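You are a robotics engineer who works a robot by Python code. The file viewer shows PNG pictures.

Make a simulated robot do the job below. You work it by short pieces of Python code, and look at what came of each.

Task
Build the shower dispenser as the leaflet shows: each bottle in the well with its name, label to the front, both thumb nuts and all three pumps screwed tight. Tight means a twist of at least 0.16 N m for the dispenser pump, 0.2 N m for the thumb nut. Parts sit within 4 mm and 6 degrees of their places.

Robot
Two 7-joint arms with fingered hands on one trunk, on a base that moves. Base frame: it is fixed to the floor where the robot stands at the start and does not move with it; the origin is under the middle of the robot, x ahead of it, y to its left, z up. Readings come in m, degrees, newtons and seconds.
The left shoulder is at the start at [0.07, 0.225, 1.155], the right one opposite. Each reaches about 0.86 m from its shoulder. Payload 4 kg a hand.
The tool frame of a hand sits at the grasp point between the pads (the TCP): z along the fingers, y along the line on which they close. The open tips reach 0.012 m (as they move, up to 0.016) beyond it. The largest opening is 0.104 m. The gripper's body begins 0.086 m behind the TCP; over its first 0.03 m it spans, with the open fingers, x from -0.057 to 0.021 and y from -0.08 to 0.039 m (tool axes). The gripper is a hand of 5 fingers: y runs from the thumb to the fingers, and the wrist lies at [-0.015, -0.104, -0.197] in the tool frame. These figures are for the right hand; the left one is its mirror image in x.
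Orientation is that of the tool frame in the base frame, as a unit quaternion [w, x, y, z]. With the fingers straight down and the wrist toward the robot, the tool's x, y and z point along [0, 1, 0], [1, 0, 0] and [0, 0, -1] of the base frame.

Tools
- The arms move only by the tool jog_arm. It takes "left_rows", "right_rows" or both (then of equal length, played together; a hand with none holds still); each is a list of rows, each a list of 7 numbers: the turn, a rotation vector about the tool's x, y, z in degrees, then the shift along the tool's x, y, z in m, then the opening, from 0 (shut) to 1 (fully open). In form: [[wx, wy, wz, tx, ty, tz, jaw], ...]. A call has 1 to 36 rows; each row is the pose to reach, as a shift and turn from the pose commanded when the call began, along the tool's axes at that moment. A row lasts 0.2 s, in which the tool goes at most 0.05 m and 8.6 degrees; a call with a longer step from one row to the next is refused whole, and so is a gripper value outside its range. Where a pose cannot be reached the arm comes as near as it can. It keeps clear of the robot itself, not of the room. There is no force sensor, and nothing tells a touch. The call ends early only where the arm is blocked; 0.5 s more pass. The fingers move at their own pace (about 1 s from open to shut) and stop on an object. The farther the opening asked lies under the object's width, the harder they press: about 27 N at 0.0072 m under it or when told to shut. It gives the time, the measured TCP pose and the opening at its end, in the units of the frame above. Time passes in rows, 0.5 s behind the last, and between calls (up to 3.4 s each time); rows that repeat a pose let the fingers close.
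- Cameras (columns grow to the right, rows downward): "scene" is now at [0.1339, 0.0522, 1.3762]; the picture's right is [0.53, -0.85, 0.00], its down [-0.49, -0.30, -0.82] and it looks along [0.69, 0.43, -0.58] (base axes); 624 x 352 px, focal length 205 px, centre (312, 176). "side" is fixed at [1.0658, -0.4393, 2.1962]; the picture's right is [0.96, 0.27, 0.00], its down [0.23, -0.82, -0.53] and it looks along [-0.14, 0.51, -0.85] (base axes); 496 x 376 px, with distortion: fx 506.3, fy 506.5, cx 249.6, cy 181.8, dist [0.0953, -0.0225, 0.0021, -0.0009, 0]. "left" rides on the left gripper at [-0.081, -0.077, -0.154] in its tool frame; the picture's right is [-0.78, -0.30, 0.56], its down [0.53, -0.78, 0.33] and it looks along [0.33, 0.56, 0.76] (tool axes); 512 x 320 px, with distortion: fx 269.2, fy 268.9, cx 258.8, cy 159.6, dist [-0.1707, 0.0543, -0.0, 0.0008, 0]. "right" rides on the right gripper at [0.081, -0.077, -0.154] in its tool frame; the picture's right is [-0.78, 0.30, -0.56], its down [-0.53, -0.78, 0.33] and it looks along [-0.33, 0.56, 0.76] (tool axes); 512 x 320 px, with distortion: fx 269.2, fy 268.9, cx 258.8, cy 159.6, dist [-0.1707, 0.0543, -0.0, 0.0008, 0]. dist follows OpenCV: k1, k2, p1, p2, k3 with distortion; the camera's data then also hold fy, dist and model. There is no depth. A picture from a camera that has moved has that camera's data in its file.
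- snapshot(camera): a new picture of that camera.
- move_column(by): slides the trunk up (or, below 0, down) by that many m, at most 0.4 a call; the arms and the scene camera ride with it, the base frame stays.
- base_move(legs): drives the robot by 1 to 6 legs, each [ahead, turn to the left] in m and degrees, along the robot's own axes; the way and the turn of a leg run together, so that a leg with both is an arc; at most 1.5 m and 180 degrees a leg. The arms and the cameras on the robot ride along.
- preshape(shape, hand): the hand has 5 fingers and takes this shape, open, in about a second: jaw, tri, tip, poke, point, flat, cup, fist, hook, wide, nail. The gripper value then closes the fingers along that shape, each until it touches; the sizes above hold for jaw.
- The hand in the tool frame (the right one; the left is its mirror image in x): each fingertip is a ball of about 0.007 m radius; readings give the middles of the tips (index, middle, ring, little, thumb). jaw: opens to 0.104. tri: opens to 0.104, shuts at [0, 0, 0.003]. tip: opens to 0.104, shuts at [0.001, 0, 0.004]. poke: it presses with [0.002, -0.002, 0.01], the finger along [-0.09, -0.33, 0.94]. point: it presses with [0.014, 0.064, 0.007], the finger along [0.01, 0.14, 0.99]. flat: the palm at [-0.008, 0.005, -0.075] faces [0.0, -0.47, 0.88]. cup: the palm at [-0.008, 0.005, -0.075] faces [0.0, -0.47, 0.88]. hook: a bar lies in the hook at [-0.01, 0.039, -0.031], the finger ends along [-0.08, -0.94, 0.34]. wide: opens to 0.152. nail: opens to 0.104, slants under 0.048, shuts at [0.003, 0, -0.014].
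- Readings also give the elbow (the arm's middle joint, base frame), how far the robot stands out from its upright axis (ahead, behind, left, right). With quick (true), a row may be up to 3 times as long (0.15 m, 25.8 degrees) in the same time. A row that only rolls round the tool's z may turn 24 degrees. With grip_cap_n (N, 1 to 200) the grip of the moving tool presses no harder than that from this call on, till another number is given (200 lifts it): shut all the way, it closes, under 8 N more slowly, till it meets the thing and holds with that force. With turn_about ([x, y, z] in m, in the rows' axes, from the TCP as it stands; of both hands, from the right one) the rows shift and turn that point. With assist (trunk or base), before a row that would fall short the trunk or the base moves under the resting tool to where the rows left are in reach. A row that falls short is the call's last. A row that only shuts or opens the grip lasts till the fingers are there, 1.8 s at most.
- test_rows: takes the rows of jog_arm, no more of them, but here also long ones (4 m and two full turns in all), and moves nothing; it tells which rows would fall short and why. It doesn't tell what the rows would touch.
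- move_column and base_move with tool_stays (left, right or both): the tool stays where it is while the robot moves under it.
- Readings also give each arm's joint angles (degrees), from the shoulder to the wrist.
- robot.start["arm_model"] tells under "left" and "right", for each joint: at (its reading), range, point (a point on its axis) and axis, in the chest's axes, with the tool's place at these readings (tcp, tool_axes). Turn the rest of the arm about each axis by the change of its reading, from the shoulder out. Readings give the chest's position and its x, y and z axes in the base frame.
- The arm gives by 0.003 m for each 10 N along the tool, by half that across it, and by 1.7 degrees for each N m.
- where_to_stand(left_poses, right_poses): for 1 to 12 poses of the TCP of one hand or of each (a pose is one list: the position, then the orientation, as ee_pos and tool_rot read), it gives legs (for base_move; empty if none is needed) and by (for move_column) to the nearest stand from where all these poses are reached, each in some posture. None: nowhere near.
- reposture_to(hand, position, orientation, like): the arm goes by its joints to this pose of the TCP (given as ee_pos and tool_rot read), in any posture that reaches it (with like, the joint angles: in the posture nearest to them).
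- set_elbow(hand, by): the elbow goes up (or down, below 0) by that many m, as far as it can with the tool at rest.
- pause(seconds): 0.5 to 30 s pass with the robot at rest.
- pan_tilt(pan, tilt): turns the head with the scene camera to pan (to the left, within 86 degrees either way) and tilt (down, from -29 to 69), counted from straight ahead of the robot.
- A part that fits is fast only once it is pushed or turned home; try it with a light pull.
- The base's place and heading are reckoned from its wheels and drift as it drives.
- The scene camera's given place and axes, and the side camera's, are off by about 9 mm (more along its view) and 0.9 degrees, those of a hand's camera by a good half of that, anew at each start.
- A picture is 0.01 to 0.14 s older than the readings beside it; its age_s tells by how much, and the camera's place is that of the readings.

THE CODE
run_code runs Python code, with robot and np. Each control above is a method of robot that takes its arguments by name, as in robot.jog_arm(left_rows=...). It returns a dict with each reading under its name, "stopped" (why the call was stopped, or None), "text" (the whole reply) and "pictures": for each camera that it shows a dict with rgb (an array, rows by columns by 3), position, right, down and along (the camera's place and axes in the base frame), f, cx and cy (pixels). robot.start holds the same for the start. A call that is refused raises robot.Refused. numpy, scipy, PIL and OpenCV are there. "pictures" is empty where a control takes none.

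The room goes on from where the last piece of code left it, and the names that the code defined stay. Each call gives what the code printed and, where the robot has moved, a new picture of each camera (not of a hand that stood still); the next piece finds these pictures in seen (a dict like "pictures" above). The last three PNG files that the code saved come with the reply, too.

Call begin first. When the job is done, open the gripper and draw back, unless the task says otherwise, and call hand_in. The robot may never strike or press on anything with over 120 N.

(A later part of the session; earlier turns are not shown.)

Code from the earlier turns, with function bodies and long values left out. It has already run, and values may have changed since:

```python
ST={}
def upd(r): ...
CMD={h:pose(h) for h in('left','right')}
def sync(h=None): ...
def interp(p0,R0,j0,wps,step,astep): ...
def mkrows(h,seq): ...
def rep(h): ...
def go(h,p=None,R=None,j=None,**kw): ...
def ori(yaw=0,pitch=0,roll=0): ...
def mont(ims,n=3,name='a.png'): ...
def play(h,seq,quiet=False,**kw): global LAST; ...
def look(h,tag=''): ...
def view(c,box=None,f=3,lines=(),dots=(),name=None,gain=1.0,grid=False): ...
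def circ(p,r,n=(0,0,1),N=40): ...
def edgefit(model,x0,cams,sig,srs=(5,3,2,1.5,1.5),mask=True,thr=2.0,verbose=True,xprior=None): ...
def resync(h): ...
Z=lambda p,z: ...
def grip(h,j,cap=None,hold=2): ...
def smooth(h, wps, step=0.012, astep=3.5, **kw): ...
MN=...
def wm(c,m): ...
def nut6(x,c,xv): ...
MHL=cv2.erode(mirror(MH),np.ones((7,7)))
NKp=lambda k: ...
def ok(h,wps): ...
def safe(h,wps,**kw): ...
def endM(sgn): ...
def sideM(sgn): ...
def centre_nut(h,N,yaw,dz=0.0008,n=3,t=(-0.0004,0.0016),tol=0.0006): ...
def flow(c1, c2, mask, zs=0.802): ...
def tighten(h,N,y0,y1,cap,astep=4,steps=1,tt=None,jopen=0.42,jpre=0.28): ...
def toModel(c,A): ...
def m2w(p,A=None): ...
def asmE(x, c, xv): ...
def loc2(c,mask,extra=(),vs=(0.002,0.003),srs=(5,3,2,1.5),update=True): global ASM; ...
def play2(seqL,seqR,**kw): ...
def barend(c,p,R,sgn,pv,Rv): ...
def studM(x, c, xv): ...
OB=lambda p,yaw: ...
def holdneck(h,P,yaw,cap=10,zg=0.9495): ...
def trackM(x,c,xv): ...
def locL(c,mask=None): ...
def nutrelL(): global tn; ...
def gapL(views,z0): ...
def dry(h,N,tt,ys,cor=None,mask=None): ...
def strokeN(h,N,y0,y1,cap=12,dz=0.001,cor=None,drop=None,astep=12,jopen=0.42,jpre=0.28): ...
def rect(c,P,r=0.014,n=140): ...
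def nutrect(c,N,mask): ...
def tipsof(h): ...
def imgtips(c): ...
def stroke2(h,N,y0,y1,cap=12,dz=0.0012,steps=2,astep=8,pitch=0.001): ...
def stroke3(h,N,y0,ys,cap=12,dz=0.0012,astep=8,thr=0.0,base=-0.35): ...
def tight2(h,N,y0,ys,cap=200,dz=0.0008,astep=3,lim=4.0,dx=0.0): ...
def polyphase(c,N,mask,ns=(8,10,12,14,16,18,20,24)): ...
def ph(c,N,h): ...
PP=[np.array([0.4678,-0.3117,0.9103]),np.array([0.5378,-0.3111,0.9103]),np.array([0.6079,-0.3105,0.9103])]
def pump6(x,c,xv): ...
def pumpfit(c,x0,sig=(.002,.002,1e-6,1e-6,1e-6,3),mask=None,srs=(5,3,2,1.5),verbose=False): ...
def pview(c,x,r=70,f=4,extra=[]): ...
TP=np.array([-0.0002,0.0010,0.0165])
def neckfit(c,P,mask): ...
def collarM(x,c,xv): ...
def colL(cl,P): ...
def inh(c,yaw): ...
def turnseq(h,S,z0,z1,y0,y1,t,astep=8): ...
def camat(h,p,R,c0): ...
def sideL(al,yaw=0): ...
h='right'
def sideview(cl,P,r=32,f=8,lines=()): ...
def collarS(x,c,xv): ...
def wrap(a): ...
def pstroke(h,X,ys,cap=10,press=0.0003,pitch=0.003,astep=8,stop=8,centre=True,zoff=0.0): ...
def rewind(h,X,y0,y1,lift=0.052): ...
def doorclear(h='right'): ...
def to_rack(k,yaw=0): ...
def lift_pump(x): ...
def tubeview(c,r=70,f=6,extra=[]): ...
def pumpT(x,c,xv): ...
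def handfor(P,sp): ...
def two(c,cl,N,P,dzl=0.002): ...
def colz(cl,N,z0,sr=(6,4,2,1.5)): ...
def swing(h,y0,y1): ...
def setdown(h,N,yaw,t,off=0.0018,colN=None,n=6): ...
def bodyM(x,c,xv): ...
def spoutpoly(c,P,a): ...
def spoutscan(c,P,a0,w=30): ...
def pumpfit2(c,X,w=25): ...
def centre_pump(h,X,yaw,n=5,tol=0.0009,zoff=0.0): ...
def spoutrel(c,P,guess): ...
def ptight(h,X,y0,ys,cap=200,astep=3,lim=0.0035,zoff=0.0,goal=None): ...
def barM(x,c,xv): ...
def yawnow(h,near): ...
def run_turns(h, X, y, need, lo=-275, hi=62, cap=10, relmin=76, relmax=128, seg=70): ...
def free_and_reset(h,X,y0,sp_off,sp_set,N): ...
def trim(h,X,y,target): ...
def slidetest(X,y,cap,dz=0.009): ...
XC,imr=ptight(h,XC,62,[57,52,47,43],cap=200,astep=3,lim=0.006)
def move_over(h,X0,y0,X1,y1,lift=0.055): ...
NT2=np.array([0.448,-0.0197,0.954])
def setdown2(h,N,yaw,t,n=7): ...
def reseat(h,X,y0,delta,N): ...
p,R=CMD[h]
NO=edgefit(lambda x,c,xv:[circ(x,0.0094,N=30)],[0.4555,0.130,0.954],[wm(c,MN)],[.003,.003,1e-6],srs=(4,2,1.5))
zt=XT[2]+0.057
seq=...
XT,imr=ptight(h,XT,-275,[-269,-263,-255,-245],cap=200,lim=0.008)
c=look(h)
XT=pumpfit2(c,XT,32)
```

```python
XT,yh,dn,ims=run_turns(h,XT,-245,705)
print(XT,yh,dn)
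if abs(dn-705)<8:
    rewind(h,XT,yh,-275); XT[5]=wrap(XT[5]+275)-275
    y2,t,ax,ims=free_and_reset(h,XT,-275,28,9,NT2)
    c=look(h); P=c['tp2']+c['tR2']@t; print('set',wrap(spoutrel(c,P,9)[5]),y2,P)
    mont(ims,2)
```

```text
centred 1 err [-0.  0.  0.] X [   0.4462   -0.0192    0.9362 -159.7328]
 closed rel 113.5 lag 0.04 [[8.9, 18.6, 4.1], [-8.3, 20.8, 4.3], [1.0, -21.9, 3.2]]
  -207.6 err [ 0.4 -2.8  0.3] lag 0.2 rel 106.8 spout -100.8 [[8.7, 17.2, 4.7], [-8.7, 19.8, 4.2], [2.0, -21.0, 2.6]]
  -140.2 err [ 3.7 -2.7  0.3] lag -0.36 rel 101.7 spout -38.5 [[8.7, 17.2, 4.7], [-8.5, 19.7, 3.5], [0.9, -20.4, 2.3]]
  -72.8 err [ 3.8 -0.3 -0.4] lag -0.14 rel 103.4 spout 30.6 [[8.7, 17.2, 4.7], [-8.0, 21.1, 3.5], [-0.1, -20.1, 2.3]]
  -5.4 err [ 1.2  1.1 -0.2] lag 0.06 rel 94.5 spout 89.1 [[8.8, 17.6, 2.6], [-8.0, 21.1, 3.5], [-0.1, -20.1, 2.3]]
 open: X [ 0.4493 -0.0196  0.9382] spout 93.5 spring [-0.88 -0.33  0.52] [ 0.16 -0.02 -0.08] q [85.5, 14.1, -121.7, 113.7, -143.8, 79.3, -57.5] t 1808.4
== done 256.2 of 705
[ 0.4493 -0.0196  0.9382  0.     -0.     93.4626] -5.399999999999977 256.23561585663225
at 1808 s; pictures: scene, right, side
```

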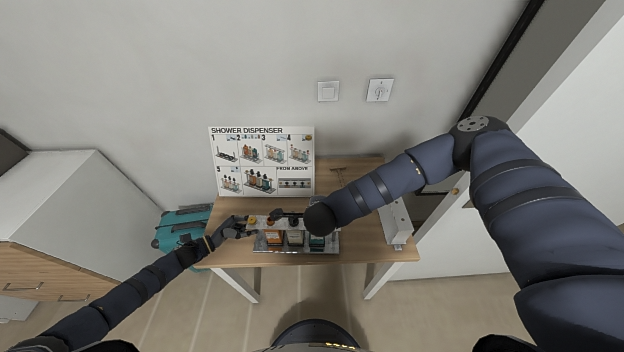

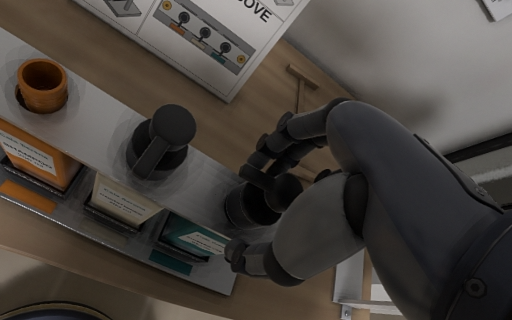

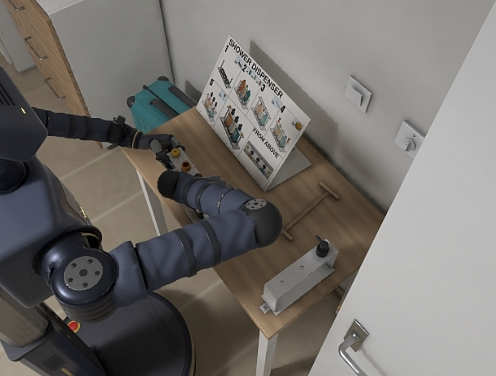

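```python
need=705-dn
XT,yh,dn2,ims=run_turns(h,XT,yh,need)
print(XT,yh,dn2)
if abs(dn2-need)<8:
    rewind(h,XT,yh,-275); XT[5]=wrap(XT[5]+275)-275
    y2,t,ax,ims=free_and_reset(h,XT,-275,28,9,NT2)
    c=look(h); P=c['tp2']+c['tR2']@t; print('set',wrap(spoutrel(c,P,9)[5]),y2,P)
    mont(ims,2)
```

```text
centred 1 err [-0.8  0.5  1.3] X [ 0.4499 -0.0201  0.9382 93.5523]
 closed rel 125.8 lag 0.23 [[7.9, 19.6, 3.7], [-8.9, 19.3, 4.0], [0.0, -22.0, 3.0]]
  14.0 err [-0.4 -0.3 -0.5] lag 0.03 rel 124.5 spout 138.5 [[9.3, 20.3, 3.6], [-8.9, 19.3, 4.0], [1.9, -22.1, 3.1]]
  62.0 err [-0.6 -0.9 -0.9] lag -0.05 rel 123.8 spout -174.2 [[9.3, 20.3, 3.6], [-8.5, 19.0, 4.4], [1.0, -20.5, 2.8]]
 open: X [ 0.4479 -0.0196  0.939 ] spout 185.5 spring [ 0.15 -0.24 -0.32] [-0.04  0.03 -0.1 ] q [92.3, 27.6, -128.7, 109.6, -138.6, 23.4, -127.1] t 1817.5
== done 92.0 of 448.76438414336775
centred 4 err [ 1.  -0.9  0.7] X [   0.4473   -0.0194    0.939  -174.0033]
 closed rel 99.4 lag -0.03 [[8.9, 19.4, 4.4], [-9.8, 18.9, 3.9], [-0.1, -21.9, 2.4]]
  -207.6 err [1.3 1.  0.1] lag 0.32 rel 100.9 spout -106.7 [[8.9, 19.4, 4.4], [-7.3, 18.8, 3.5], [1.4, -22.7, 3.0]]
  -140.2 err [0.8 0.4 0.3] lag 0.33 rel 97.6 spout -42.6 [[8.9, 19.4, 4.4], [-9.1, 18.7, 4.1], [1.1, -20.7, 2.5]]
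  -72.8 err [0.7 1.5 0.4] lag 0.62 rel 100.7 spout 27.9 [[8.9, 19.4, 4.4], [-9.1, 18.7, 4.1], [-0.8, -21.1, 2.1]]
  -5.4 err [-0.5  0.2  0.9] lag 0.44 rel 99.6 spout 94.2 [[9.0, 18.5, 4.0], [-9.1, 18.7, 4.1], [-0.8, -21.1, 2.1]]
  62.0 err [0.1 0.4 0.5] lag 0.17 rel 98.4 spout 160.4 [[9.0, 18.5, 4.0], [-9.1, 18.7, 4.1], [0.9, -21.0, 3.0]]
 open: X [ 0.4475 -0.0193  0.9418] spout 158.3 spring [ 0.27 -0.22  0.26] [ 0.03  0.02 -0.18] q [93.0, 27.0, -129.5, 109.6, -138.7, 23.2, -126.4] t 1840.4
== done 424.9 of 448.76438414336775
centred 1 err [ 0.3  0.2 -0.5] X [  0.4466  -0.018    0.9418 157.7331]
 closed rel 120.6 lag 0.23 [[9.0, 19.9, 3.8], [-8.5, 21.3, 3.0], [1.0, -21.0, 2.7]]
  61.9 err [-0.2 -0.6  0.1] lag 0.2 rel 118.7 spout -179.4 [[9.0, 19.9, 3.8], [-8.7, 20.5, 3.9], [1.9, -20.6, 2.6]]
 open: X [ 0.4488 -0.0185  0.942 ] spout 180.9 spring [-0.67 -0.48 -0.05] [-0.03  0.08 -0.15] q [89.3, 29.6, -124.3, 110.3, -135.5, 26.8, -133.1] t 1847.2
== done 447.4 of 448.76438414336775
[  0.4488  -0.0185   0.942   -0.       0.     180.912 ] 61.900000000000006 447.4494149343278
centred 1 err [-0.3 -0.2  0.2] X [   0.4478   -0.0188    0.942  -178.5524]
lifted P [ 0.447  -0.0182  0.9484] spout 24.6889365323147 colz 0.952149606249801 was 0.9479028340473596
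set 8.60638124581584 -84.13654170388787 [ 0.4477 -0.0189  0.9486]
at 1866 s; pictures: scene, right, side, a.png
```

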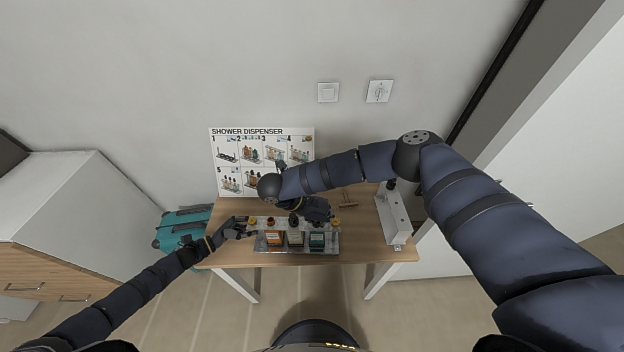

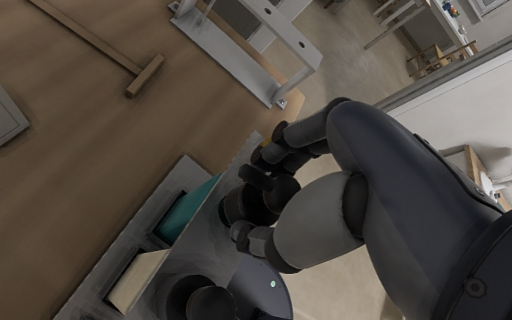

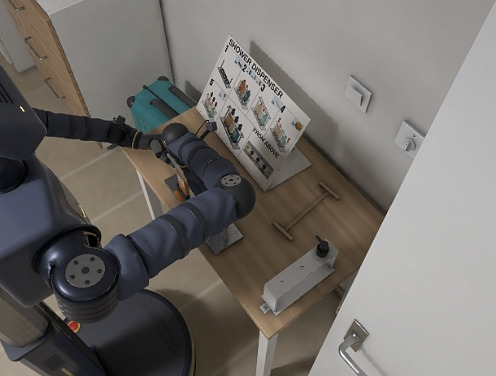

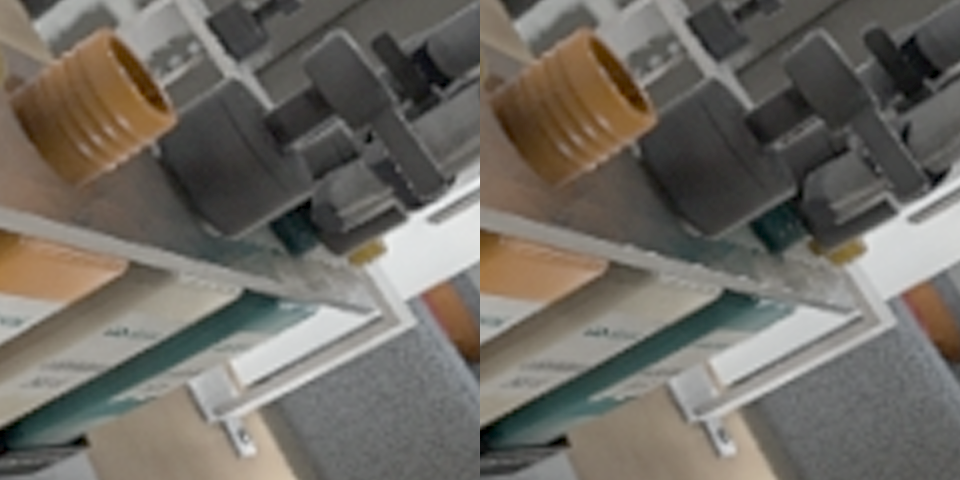

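```python
setdown2(h,np.array([0.4478,-0.019,0]),y2,t)
XT=np.array([0.4478,-0.019,0.9432,0,0,8]); XT,c,t=centre_pump(h,XT,y2); print('start read',XT[5])
XT,imr,hit=pstroke(h,XT,[y2,y2+7],press=0.0005,stop=16); yh=y2+7
c=look(h); print(XT,yh); mont(imr,3)
```

```text
0.9461 hand [ 0.4469 -0.0191  0.9477] moved -0.9
0.9452 hand [ 0.4492 -0.0187  0.9446] moved -2.8
0.9421 hand [ 0.4471 -0.0199  0.9447] moved -0.9
0.9422 hand [ 0.4479 -0.0184  0.9437] moved -0.7
right width 0.0517 tips [[8.8, 33.6, 4.6], [-9.4, 33.0, 3.8], [0.2, -33.9, 2.7]]
centred 3 err [ 0.4 -1.  -0.1] X [ 0.448  -0.0195  0.9432  8.3025]
start read 8.302528761012475
centred 2 err [ 0.3 -0.5 -0.3] X [ 0.4483 -0.0193  0.9432  7.7848]
 closed rel 95.8 lag -0.27 [[10.1, 18.7, 4.2], [-8.9, 21.4, 3.4], [0.1, -19.7, 3.1]]
  -77.13654170388787 err [0.1 0.  1. ] lag -0.25 rel 92.6 spout 15.5 [[8.0, 19.4, 3.9], [-8.7, 20.1, 4.5], [1.1, -20.7, 2.6]]
 open: X [ 0.4488 -0.0191  0.9433] spout 13.1 spring [-0.01  0.02  0.75] [ 0.02  0.01 -0.05] q [80.8, -0.6, -113.1, 87.1, -105.8, 103.1, -10.8] t 1878.0
[ 0.4488 -0.0191  0.9433  0.      0.     13.1202] -77.13654170388787
at 1878 s; pictures: scene, right, side, a.png
```

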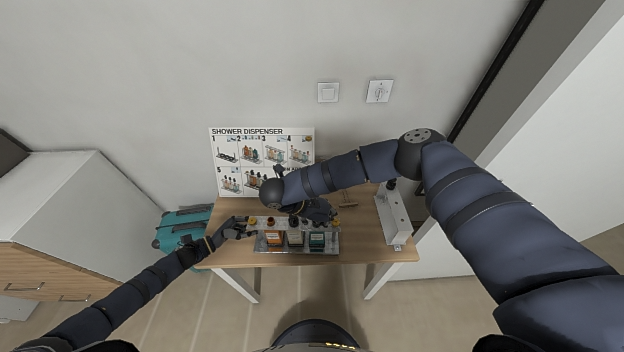

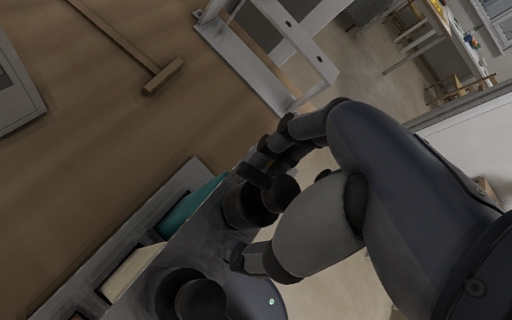

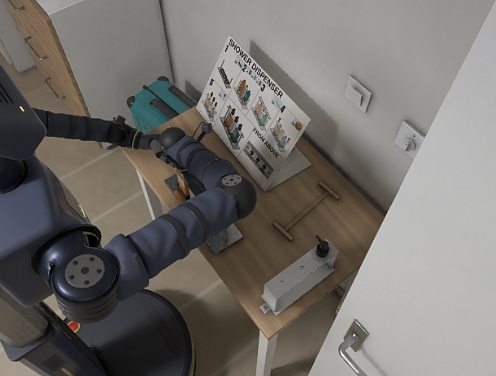

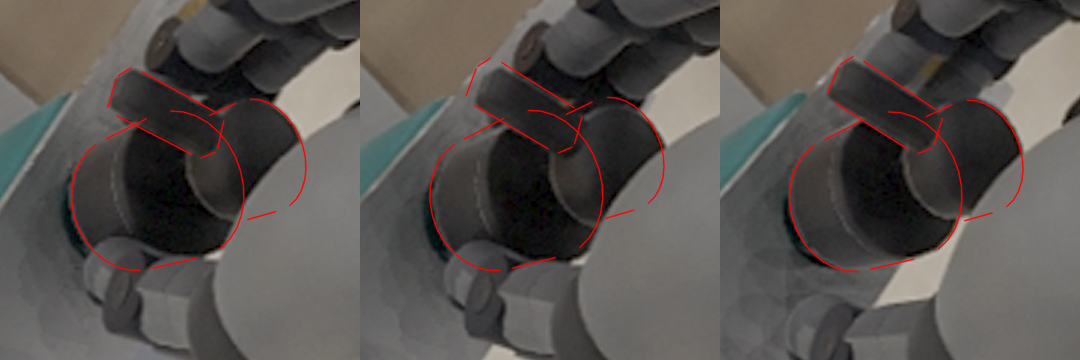

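```python
ST0=XT[5]
XT,imr,hit=pstroke(h,XT,[-77,-125,-175,-225,-275],press=0.001,stop=18); d0=XT[5]-ST0; print('hit',hit)
if not hit:
    XT,yh,dn,ims=run_turns(h,XT,-275,-858-d0)
    print('total',d0+dn,yh)
    mont(ims,len(ims))
```

```text
centred 0 err [-0.3 -0.2  0.9] X [ 0.4488 -0.019   0.9433 12.7344]
 closed rel 90.8 lag -0.5 [[9.0, 20.0, 4.4], [-8.0, 19.3, 3.7], [0.7, -19.7, 3.6]]
  -125 err [-0.2  0.4  0.1] lag 0.05 rel 94.6 spout -30.4 [[9.2, 20.0, 2.6], [-8.7, 20.2, 3.5], [0.6, -19.4, 2.3]]
  -175 err [ 0.5 -0.8 -0.1] lag -0.05 rel 96.2 spout -78.8 [[9.2, 20.0, 2.6], [-8.7, 20.2, 3.5], [0.6, -19.9, 3.0]]
  -225 err [-0.  -1.9 -0.2] lag 0.05 rel 94.2 spout -130.8 [[9.2, 20.0, 2.6], [-8.7, 20.2, 3.5], [-0.8, -20.0, 2.9]]
  -275 err [-0.8 -1.2 -0.3] lag -0.07 rel 94.5 spout 179.5 [[9.4, 18.8, 2.6], [-8.7, 20.2, 3.5], [-0.8, -20.0, 2.9]]
 open: X [ 0.449  -0.0198  0.9417] spout -177.4 spring [ 0.13  0.26 -1.27] [-0.23  0.02  0.13] q [65.9, 35.2, -93.1, 101.0, -97.9, 42.4, 155.5] t 1889.9
hit False
centred 2 err [1.3 0.3 1.1] X [  0.4466  -0.0198   0.9417 181.3051]
 closed rel 122.1 lag -0.07 [[8.6, 19.3, 3.9], [-8.7, 20.0, 4.3], [0.0, -23.2, 2.6]]
  -5.4 err [ 0.4 -0.1 -0. ] lag -0.06 rel 126.6 spout 121.2 [[8.6, 19.3, 3.9], [-9.6, 19.3, 3.3], [-0.3, -21.4, 2.6]]
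  -72.8 err [0.1 0.1 0.2] lag 0.16 rel 122.6 spout 49.8 [[8.6, 19.3, 3.9], [-9.6, 19.3, 3.3], [-0.3, -20.7, 3.1]]
  -140.2 err [ 0.3  0.9 -0.6] lag -0.01 rel 121.9 spout -18.3 [[8.6, 19.3, 3.9], [-7.9, 19.4, 4.1], [-0.1, -21.5, 3.2]]
  -207.6 err [-0.2 -0.5 -0.1] lag 0.18 rel 126.9 spout -80.7 [[8.6, 19.3, 3.9], [-9.1, 18.9, 4.0], [-0.4, -21.3, 2.8]]
  -275.0 err [-0.9  0.8 -0.5] lag 0.2 rel 125.7 spout -149.3 [[8.0, 19.4, 4.3], [-7.1, 19.3, 4.6], [-1.1, -21.4, 2.7]]
 open: X [ 0.4479 -0.0193  0.9389] spout -149.2 spring [ 0.17  0.25 -0.53] [-0.03  0.02  0.05] q [67.1, 35.0, -94.9, 101.1, -97.8, 41.2, 156.0] t 1911.4
== done -331.8 of -667.4767569247415
centred 1 err [ 0.9 -0.4 -1.3] X [   0.4474   -0.0198    0.9389 -148.7458]
 closed rel 76.9 lag -0.08 [[8.6, 19.9, 3.7], [-9.6, 20.5, 3.4], [-0.8, -21.6, 3.3]]
  -275.0 err [-1.   0.9  0.6] lag -0.1 rel 77.5 spout 162.5 [[8.9, 19.6, 3.3], [-9.6, 20.5, 3.4], [-0.8, -21.6, 3.3]]
 open: X [ 0.4475 -0.0184  0.9385] spout -197.2 spring [-0.05 -0.09 -0.14] [-0.02 -0.01  0.03] q [67.5, 35.0, -95.6, 101.1, -98.1, 40.8, 156.8] t 1919.6
== done -379.8 of -667.4767569247415
centred 2 err [-0.8  0.3  0.5] X [  0.4483  -0.0189   0.9385 164.3194]
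 closed rel 104.5 lag 0.3 [[8.6, 19.8, 4.3], [-9.2, 21.0, 3.8], [0.6, -20.1, 3.0]]
  4.5 err [-0.8 -0.3 -0.1] lag -0.23 rel 105.9 spout 110.4 [[7.7, 18.6, 3.5], [-9.2, 21.0, 3.8], [0.6, -20.1, 3.0]]
  -53.1 err [-0.5 -0.4  0.4] lag -0.49 rel 103.9 spout 50.8 [[9.4, 20.2, 3.7], [-9.2, 21.0, 3.8], [1.5, -19.7, 3.9]]
  -110.6 err [ 0.6 -1.4  0.2] lag -0.59 rel 102.4 spout -8.2 [[9.1, 18.8, 4.1], [-9.2, 21.0, 3.8], [0.1, -19.8, 3.2]]
  -168.1 err [-0.9 -1.8 -1.1] lag -0.4 rel 102.7 spout -65.4 [[9.1, 18.8, 4.1], [-9.4, 19.8, 4.0], [-0.8, -19.8, 1.6]]
  -225.7 err [-1.6 -1.9  0.4] lag -0.24 rel 108.4 spout -117.3 [[9.4, 17.9, 4.0], [-9.4, 19.8, 4.0], [-1.8, -21.3, 2.9]]
 open: X [ 0.4474 -0.0201  0.9361] spout -118.4 spring [0.26 0.83 0.46] [ 0.15 -0.05  0.12] q [69.0, 22.2, -92.5, 79.6, -69.3, 70.1, 94.0] t 1939.9
== done -661.0 of -667.4767569247415
centred 3 err [-0.1 -1.3  1. ] X [   0.4453   -0.0194    0.9361 -118.8319]
 closed rel 102.7 lag -0.05 [[7.8, 16.6, 4.0], [-8.9, 19.2, 4.8], [0.6, -22.1, 2.7]]
  -225.5 err [ 0.3 -0.4  0.4] lag 0.07 rel 106.3 spout -119.2 [[8.8, 17.2, 3.8], [-9.3, 19.2, 4.5], [-1.2, -22.3, 3.6]]
 open: X [ 0.4458 -0.02    0.9361] spout -121.2 spring [0.35 0.09 1.08] [ 0.07 -0.03 -0.01] q [69.2, 22.2, -92.5, 79.4, -69.2, 70.7, 93.9] t 1947.1
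== done -663.8 of -667.4767569247415
total -854.2740039188363 -225.5
at 1947 s; pictures: scene, right, side, a.png
```

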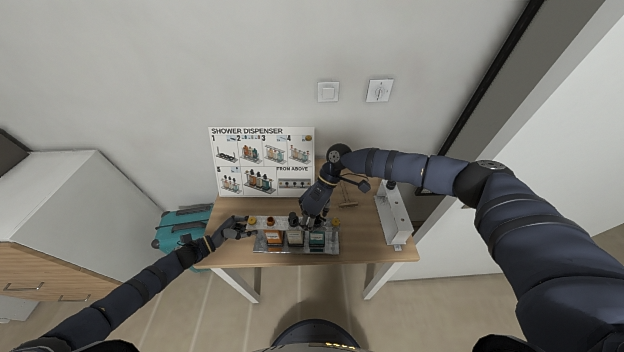

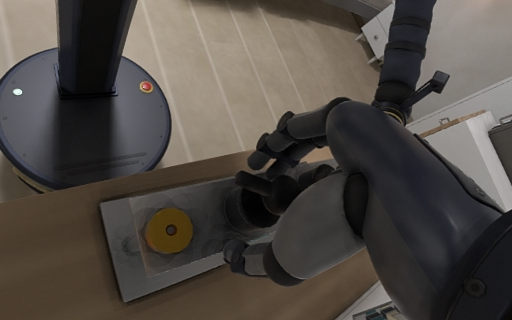

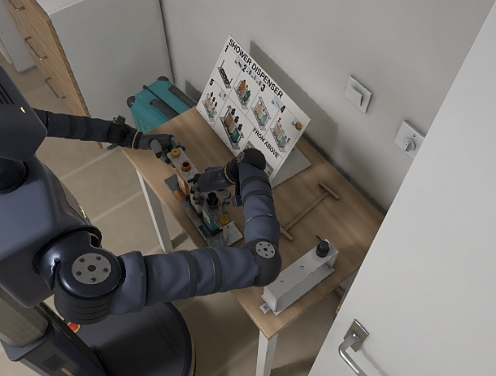

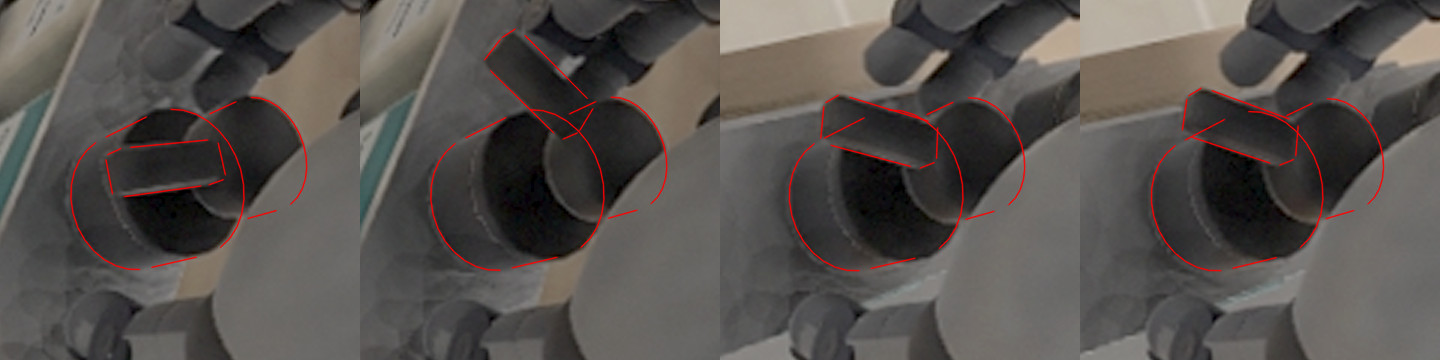

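```python
swing(h,-225.5,-203)
XT,imr=ptight(h,XT,-203,[-215,-227,-239,-247,-254,-260,-266,-272],cap=200,astep=5,lim=0.006)
mont(imr,4)
```

```text
centred 1 err [ 0.6 -0.2  0.3] X [   0.4462   -0.0193    0.9361 -122.782 ]
 closed lag -0.17 spout -122.9 [[8.0, 20.3, 2.5], [-9.8, 19.5, 2.6], [-0.3, -18.9, 2.3]]
  -215 err [-0.2 -1.3 -0. ] dlag 0.47 spout -135.3 off [0.5 2.2 0.3] [[8.2, 19.4, 4.0], [-9.8, 19.5, 2.6], [-0.5, -18.3, 2.1]]
  -227 err [-0.3 -1.1 -0.3] dlag 0.54 spout -145.7 off [0.2 2.1 0. ] [[8.2, 19.4, 4.0], [-10.5, 20.7, 3.6], [-0.5, -18.3, 2.1]]
  -239 err [-0.  -1.6 -0.9] dlag 0.03 spout -158.0 off [ 0.3  1.6 -0.6] [[6.9, 20.3, 3.2], [-9.8, 18.7, 2.3], [-0.7, -19.9, 2.2]]
  -247 err [-0.5 -2.3 -0.4] dlag 0.22 spout -165.9 off [ 0.2  1.9 -0.1] [[6.9, 20.3, 3.2], [-9.8, 18.7, 2.3], [-0.5, -19.0, 2.1]]
  -254 err [-0.  -1.3 -0.5] dlag 0.47 spout -173.7 off [ 0.8  1.7 -0.2] [[6.9, 20.3, 3.2], [-9.8, 18.7, 2.3], [0.2, -19.5, 2.5]]
  -260 err [-0.4 -0.7 -0.7] dlag 0.18 spout -179.6 off [ 0.6  1.4 -0.4] [[6.9, 20.3, 3.2], [-9.8, 18.7, 2.3], [-1.1, -18.8, 1.8]]
  -266 err [-0.2 -0.2 -0.9] dlag 0.34 spout 174.5 off [ 0.7  1.5 -0.6] [[8.4, 19.6, 3.6], [-9.8, 18.7, 2.3], [0.0, -18.7, 1.5]]
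  -272 err [-0.2 -0.8 -1.8] dlag 0.6 spout 173.0 off [ 0.1  1.2 -1.5] [[7.5, 18.3, 3.3], [-9.3, 20.1, 3.0], [-1.0, -19.4, 1.6]]
 open: X [ 0.4461 -0.0195  0.9361] spout -122.8 -> 173.0 spring [0.3  0.32 0.56] [ 0.11 -0.06 -0.21] t 1960.6
at 1961 s; pictures: scene, right, side, a.png
```

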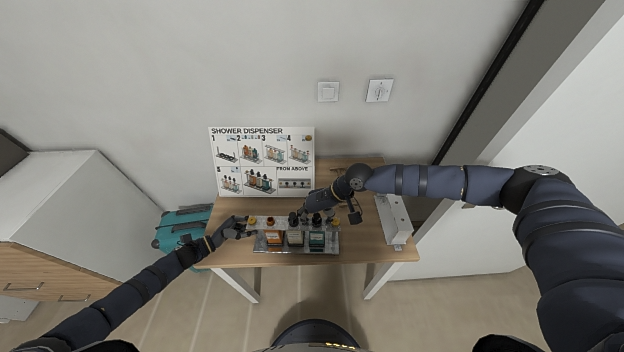

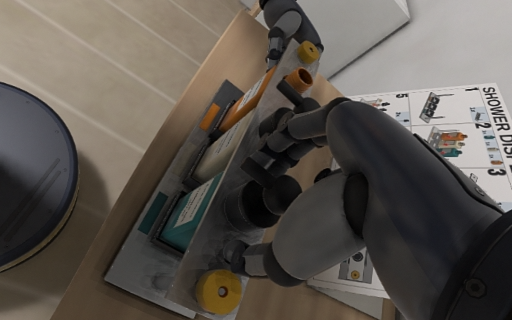

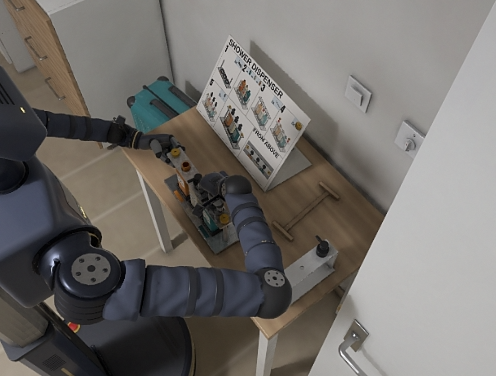

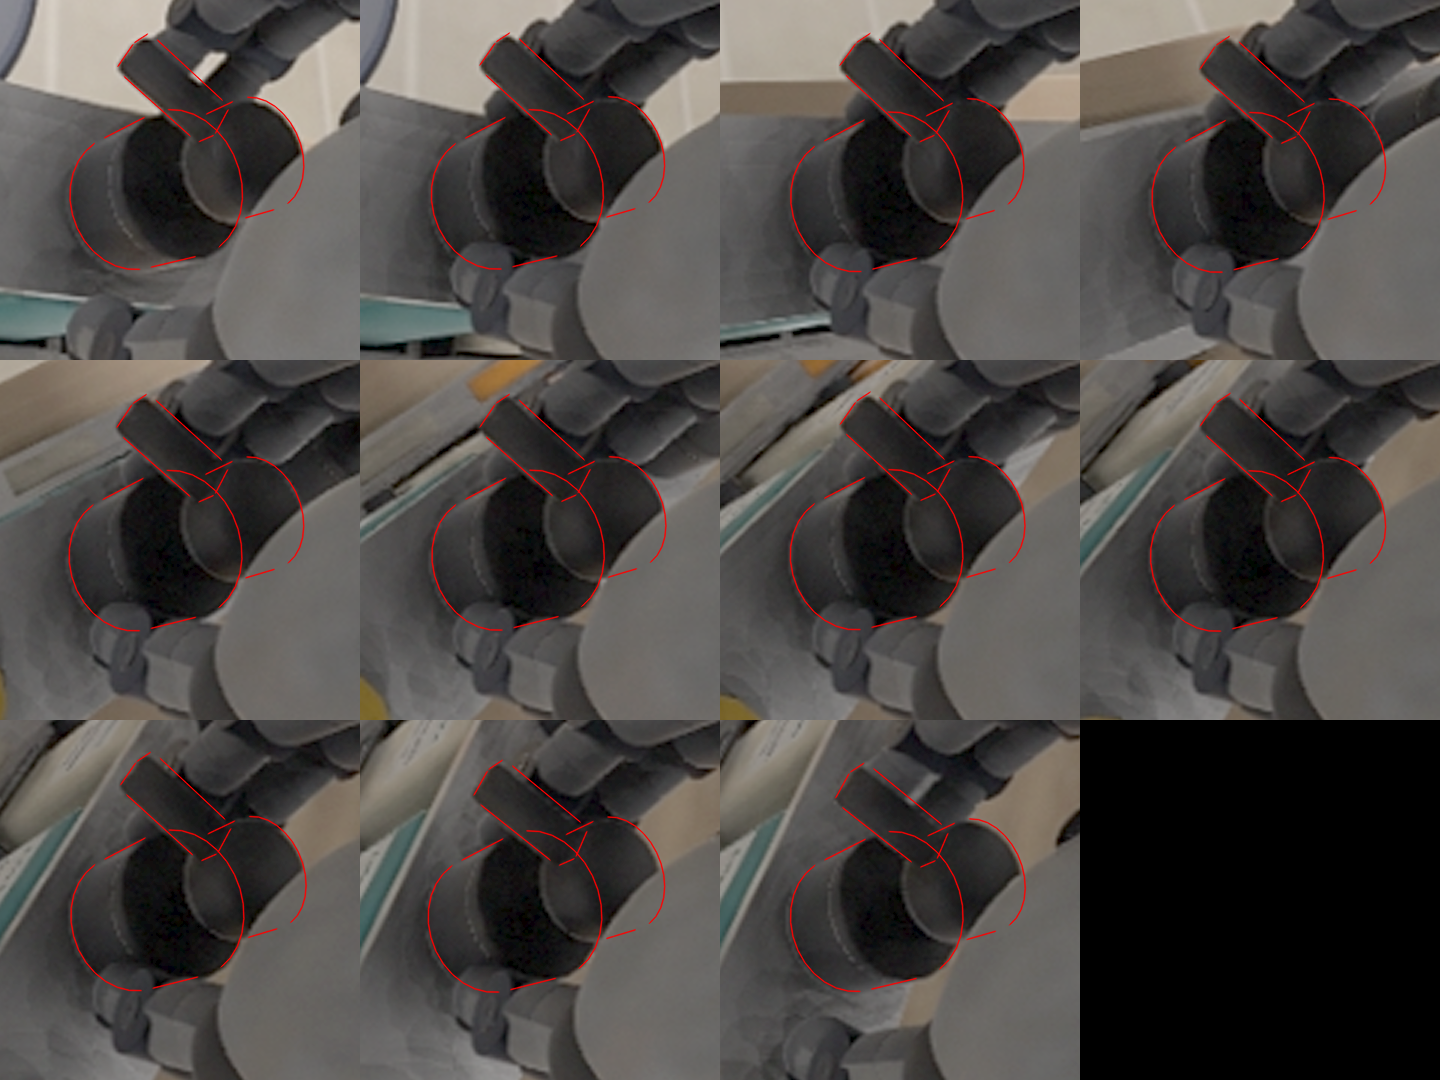

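```python
rewind(h,XT,-272,62); XT[5]=wrap(XT[5]-62)+62
XT,imr=ptight(h,XT,62,[57,52,47,44],cap=200,astep=3,lim=0.006)
mont(imr,4)
```

```text
centred 1 err [-0.5 -0.2 -0.2] X [  0.4477  -0.0192   0.9361 174.4529]
 closed lag 0.47 spout 174.7 [[7.6, 18.8, 4.2], [-8.2, 21.2, 2.4], [0.0, -19.5, 2.3]]
  57 err [-1.7  0.8  0. ] dlag 0.07 spout 177.0 off [-2.5  2.9 -0.2] [[8.2, 17.2, 2.5], [-8.5, 21.1, 4.3], [-1.5, -18.8, 1.0]]
  52 err [-1.5  0.3 -0.2] dlag 0.06 spout 175.8 off [-3.1  1.9 -0.4] [[8.5, 18.7, 3.1], [-9.2, 21.9, 5.1], [-3.8, -19.1, 2.1]]
  47 err [-1.9  0.5 -0.2] dlag 0.29 spout 173.5 off [-2.7  2.2 -0.4] [[8.5, 18.7, 3.1], [-9.2, 21.9, 5.1], [-3.8, -19.1, 2.1]]
  44 err [-3.   0.7 -0.4] dlag 0.61 spout 173.0 off [-3.3  2.  -0.6] [[8.5, 18.7, 3.1], [-9.2, 21.9, 5.1], [-5.3, -18.7, 2.5]]
 open: X [ 0.4493 -0.0198  0.9361] spout 174.5 -> 174.5 spring [ 0.62 -0.61 -0.12] [-0.09  0.02 -0.78] t 1976.7
at 1977 s; pictures: scene, right, side, a.png
```

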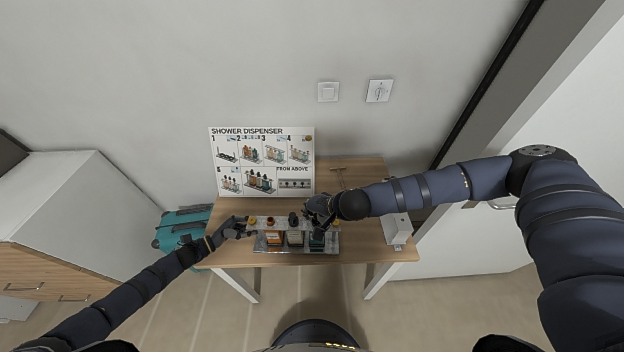

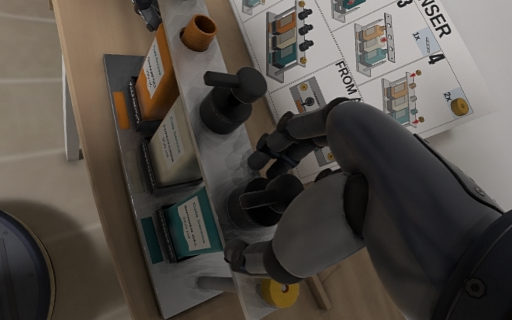

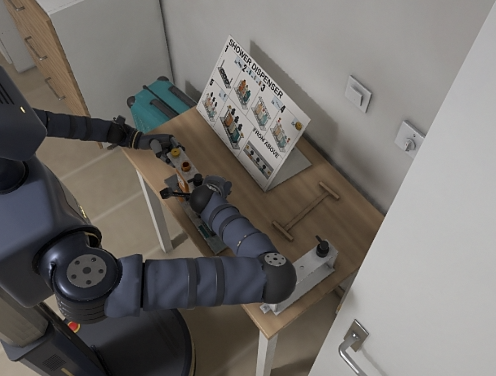

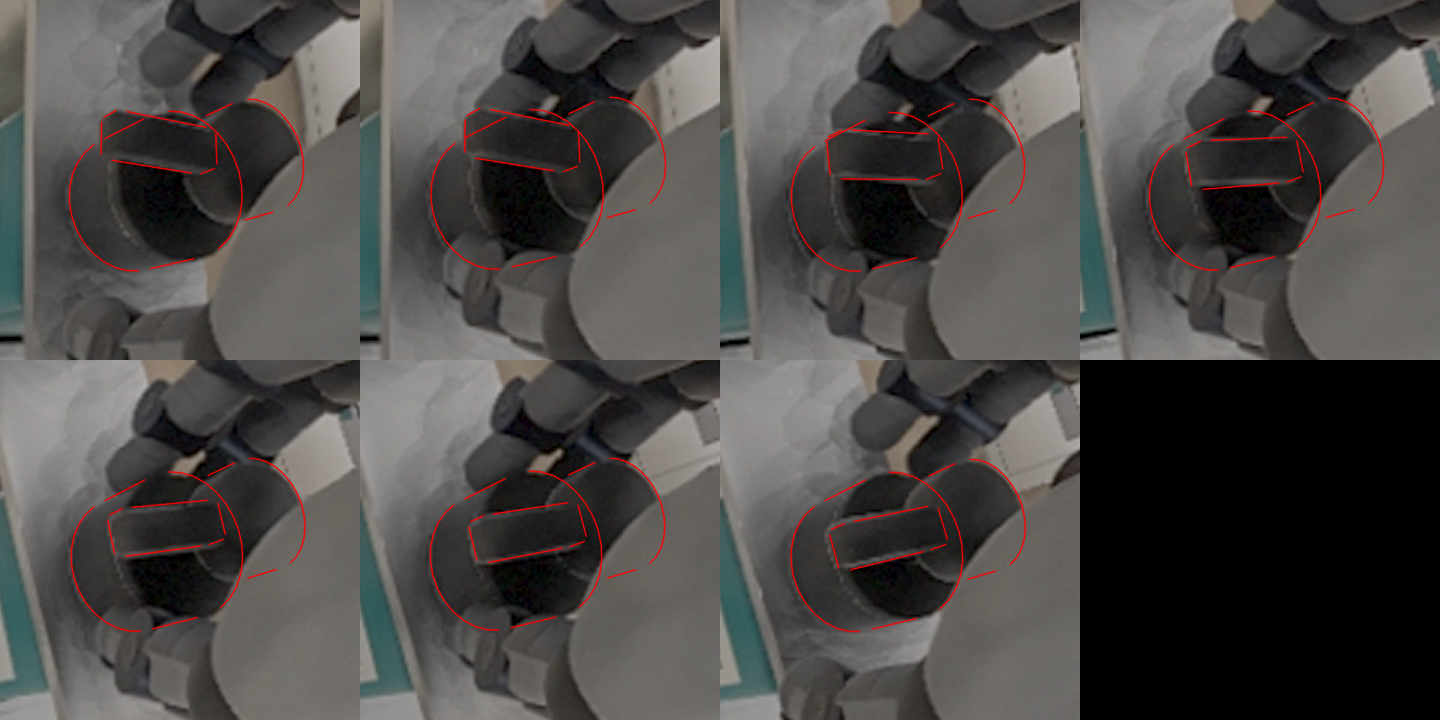

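```python
def to_rack(k,yaw=0):
    resync(h); p,R=CMD[h]; R1=ori(yaw); P=PP[k]+[0.0025,0.001,0]
    if not safe(h,[(Z(p,1.03),R,0.5),(np.array([0.48,-0.2,1.03]),R1,0.5),(Z(P-[0.05,-0.02,0],1.02),R1,0.5)],step=0.025,quiet=True): return None
    print('door',doorclear())
    if doorclear()<0.14: return None
    safe(h,[(Z(P,0.995),R1,0.5)],step=0.02); print('door',doorclear())
    c=resync(h); x=pumpfit2(c,np.array([*P,0,0,91])); print(x); ims=[pview(c,x)]
    go(h,x[:3]+[0,0,0.02]-R1@TP,R1,step=0.012,quiet=True)
    x,c,t=centre_pump(h,x,yaw,tol=0.0006); print('door',doorclear()); ims+=[pview(c,x)]
    mont(ims,2); return x
x=to_rack(2,-20)
```

```text
door 0.164
right p [ 0.6083 -0.3083  0.9964] err mm [-2.1  1.2  1.4] rot err [-0.28  0.3   0.03] w 0.0516 q [83.7, 52.0, -106.5, 95.2, -135.8, 58.5, -97.3] elb [ 0.29 -0.48  1.31] t 1982.7
door 0.13
[ 0.6107 -0.307   0.9103  0.      0.     90.1921]
centred 2 err [ 0.1 -0.  -0.8] X [ 0.6113 -0.3079  0.9103 90.3118]
door 0.133
at 1986 s; pictures: scene, right, side, a.png
```

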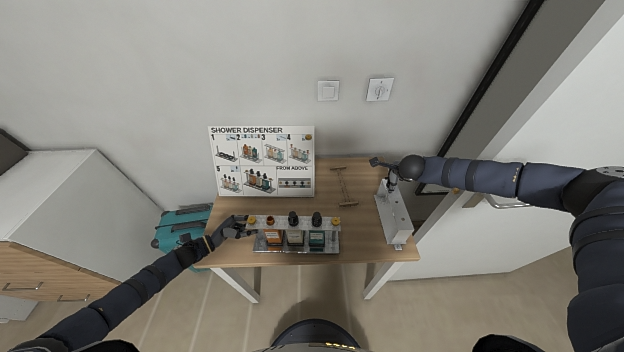

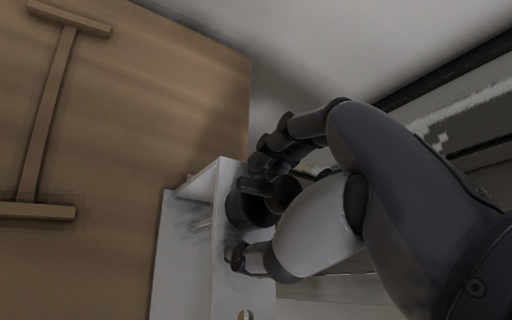

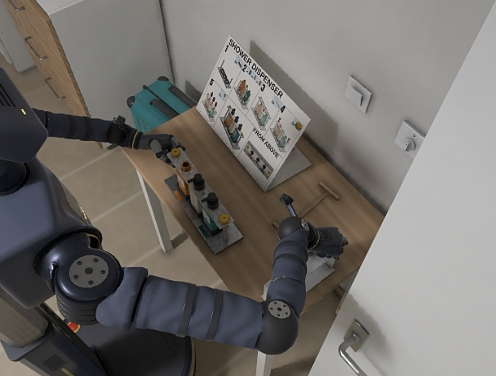

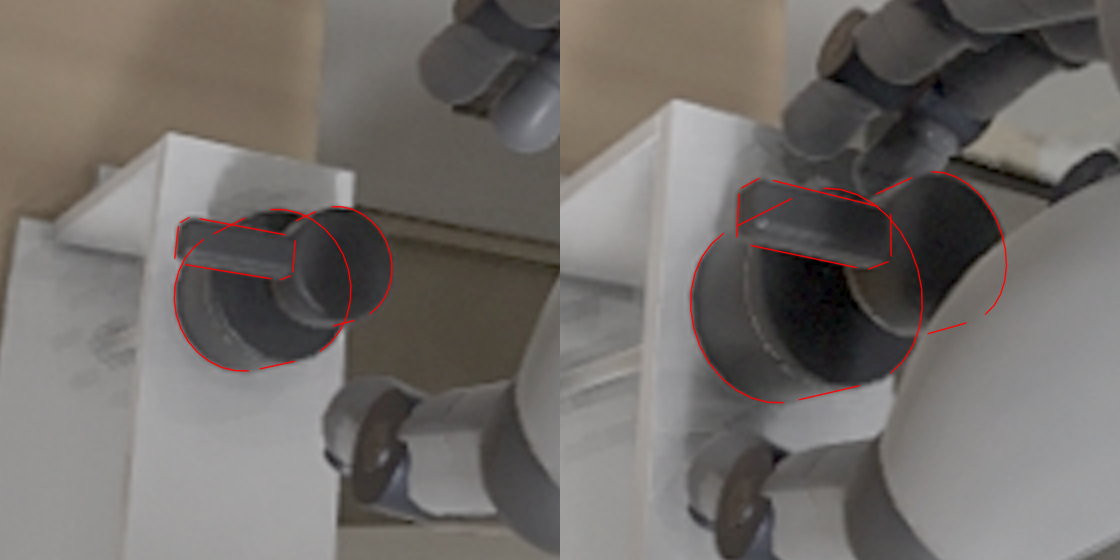

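```python
grip(h,0.36,9,hold=1); grip(h,0.0,9,hold=3); R=ori(-20)
go(h,Z(x[:3],0.95)-R@TP,R,step=0.008,quiet=True); resync(h); print('door',doorclear())
go(h,Z(x[:3],1.01)-R@TP,R,step=0.008,quiet=True); resync(h); print('door',doorclear())
go(h,Z(x[:3],1.05)-R@TP,R,step=0.012,quiet=True); c=resync(h); print('door',doorclear(),ST['right_width'])
im0=tubeview(c)
wps=[(np.array([0.57,-0.25,1.13]),ori(-25),None),(np.array([0.52,-0.05,1.14]),ori(-40),None)]
if ST['right_width']>0.02 and ok(h,wps): smooth(h,wps,step=0.02,astep=6)
c=resync(h)
resync('left'); grip('left',0.42,hold=3); p,R=CMD['left']; go('left',p-R[:,2]*0.07,R,step=0.015)
mont([im0,tubeview(c)],2)
```

```text
right width 0.0395 tips [[7.7, 26.7, 3.9], [-8.5, 25.6, 4.7], [0.5, -27.5, 3.1]]
right width 0.0267 tips [[7.7, 18.3, 4.5], [-9.2, 20.6, 3.9], [0.7, -19.8, 3.4]]
door 0.131
door 0.13
door 0.131 0.0264
right p [ 0.5196 -0.049   1.139 ] err mm [-0.4  1.  -1. ] rot err [-0.11  0.   -0.02] w 0.0274 q [100.1, 15.6, -101.5, 103.9, -112.2, 101.6, -53.9] elb [ 0.39 -0.3   1.39] t 1998.6
left width 0.0441 tips [[-9.1, 27.7, 4.0], [9.5, 29.4, 3.5], [1.6, -30.9, 2.6]]
left p [0.458  0.262  0.9056] err mm [ 0.8  1.3 -0.4] rot err [-0.03  0.12 -0.02] w 0.0441 q [4.3, 50.8, -36.1, 70.8, -14.2, 48.6, 133.3] elb [0.11 0.47 1.12] t 2001.8
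at 2002 s; pictures: scene, right, left, side, a.png
```

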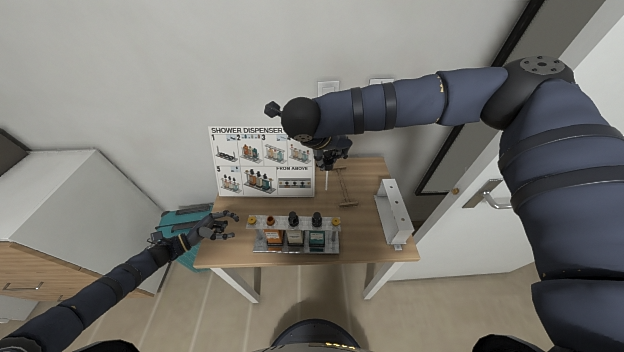

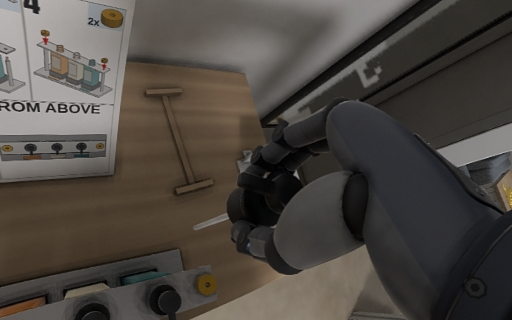

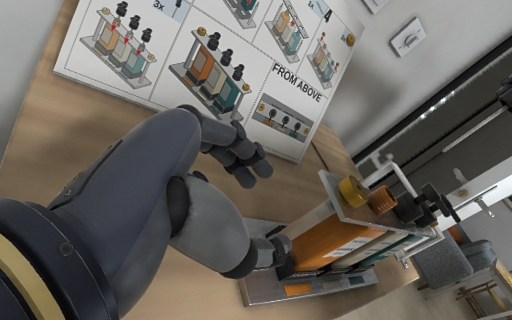

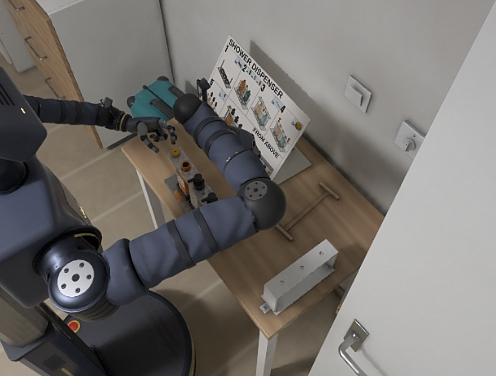

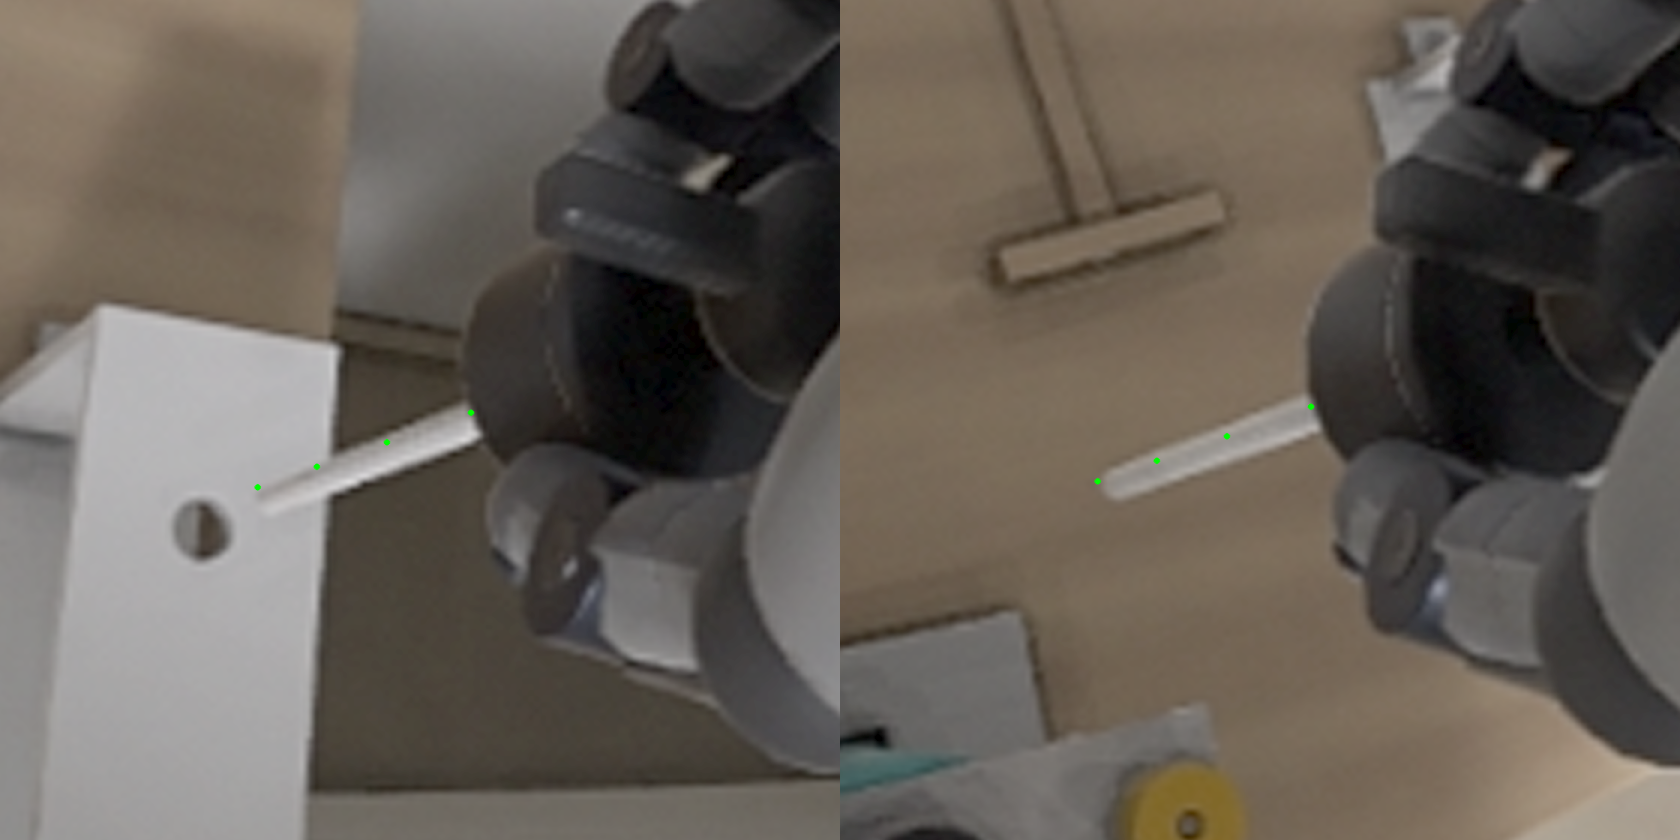

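```python
r=upd(robot.base_move(legs=[[0,11]])); print(r['robot x, y, heading'],r['stopped'])
sync(); c=resync('right'); cl=resync('left'); rep('right'); rep('left')
xn=edgefit(nut6,[0.4587,0.190,0.9490,0,0],[wm(cl,MHL)],(.004,.003,.002,1e-6,1e-6),srs=(8,6,4,3,2,1.5))
mont([view(c,None,2,[circ(NO,0.0094)]+pump6(XT,c,XT)+pump6(XC,c,XC),gain=1.4),view(cl,None,2,nut6(xn,cl,xn)+[circ(NO,0.0094)],gain=1.4)],1)
```

```text
[0.5051, -0.1332, 62.3] None
right p [0.5191 0.0484 1.1395] err mm [-0.  -0.4  0.5] rot err [0.02 0.   0.01] w 0.0275 q [100.2, 15.7, -101.5, 104.0, -112.1, 101.6, -53.9] elb [ 0.44 -0.22  1.39] t 2003.1
left p [0.3978 0.3429 0.9077] err mm [-0.4  0.2 -0. ] rot err [ 0.   -0.05  0.01] w 0.0441 q [3.7, 50.8, -35.8, 71.5, -13.8, 47.9, 133.0] elb [0.01 0.49 1.13] t 2003.1
fit [0.4167 0.2523 0.9649 0.     0.    ] n 50 rms px 0.69
at 2003 s; pictures: scene, right, left, side, a.png
```

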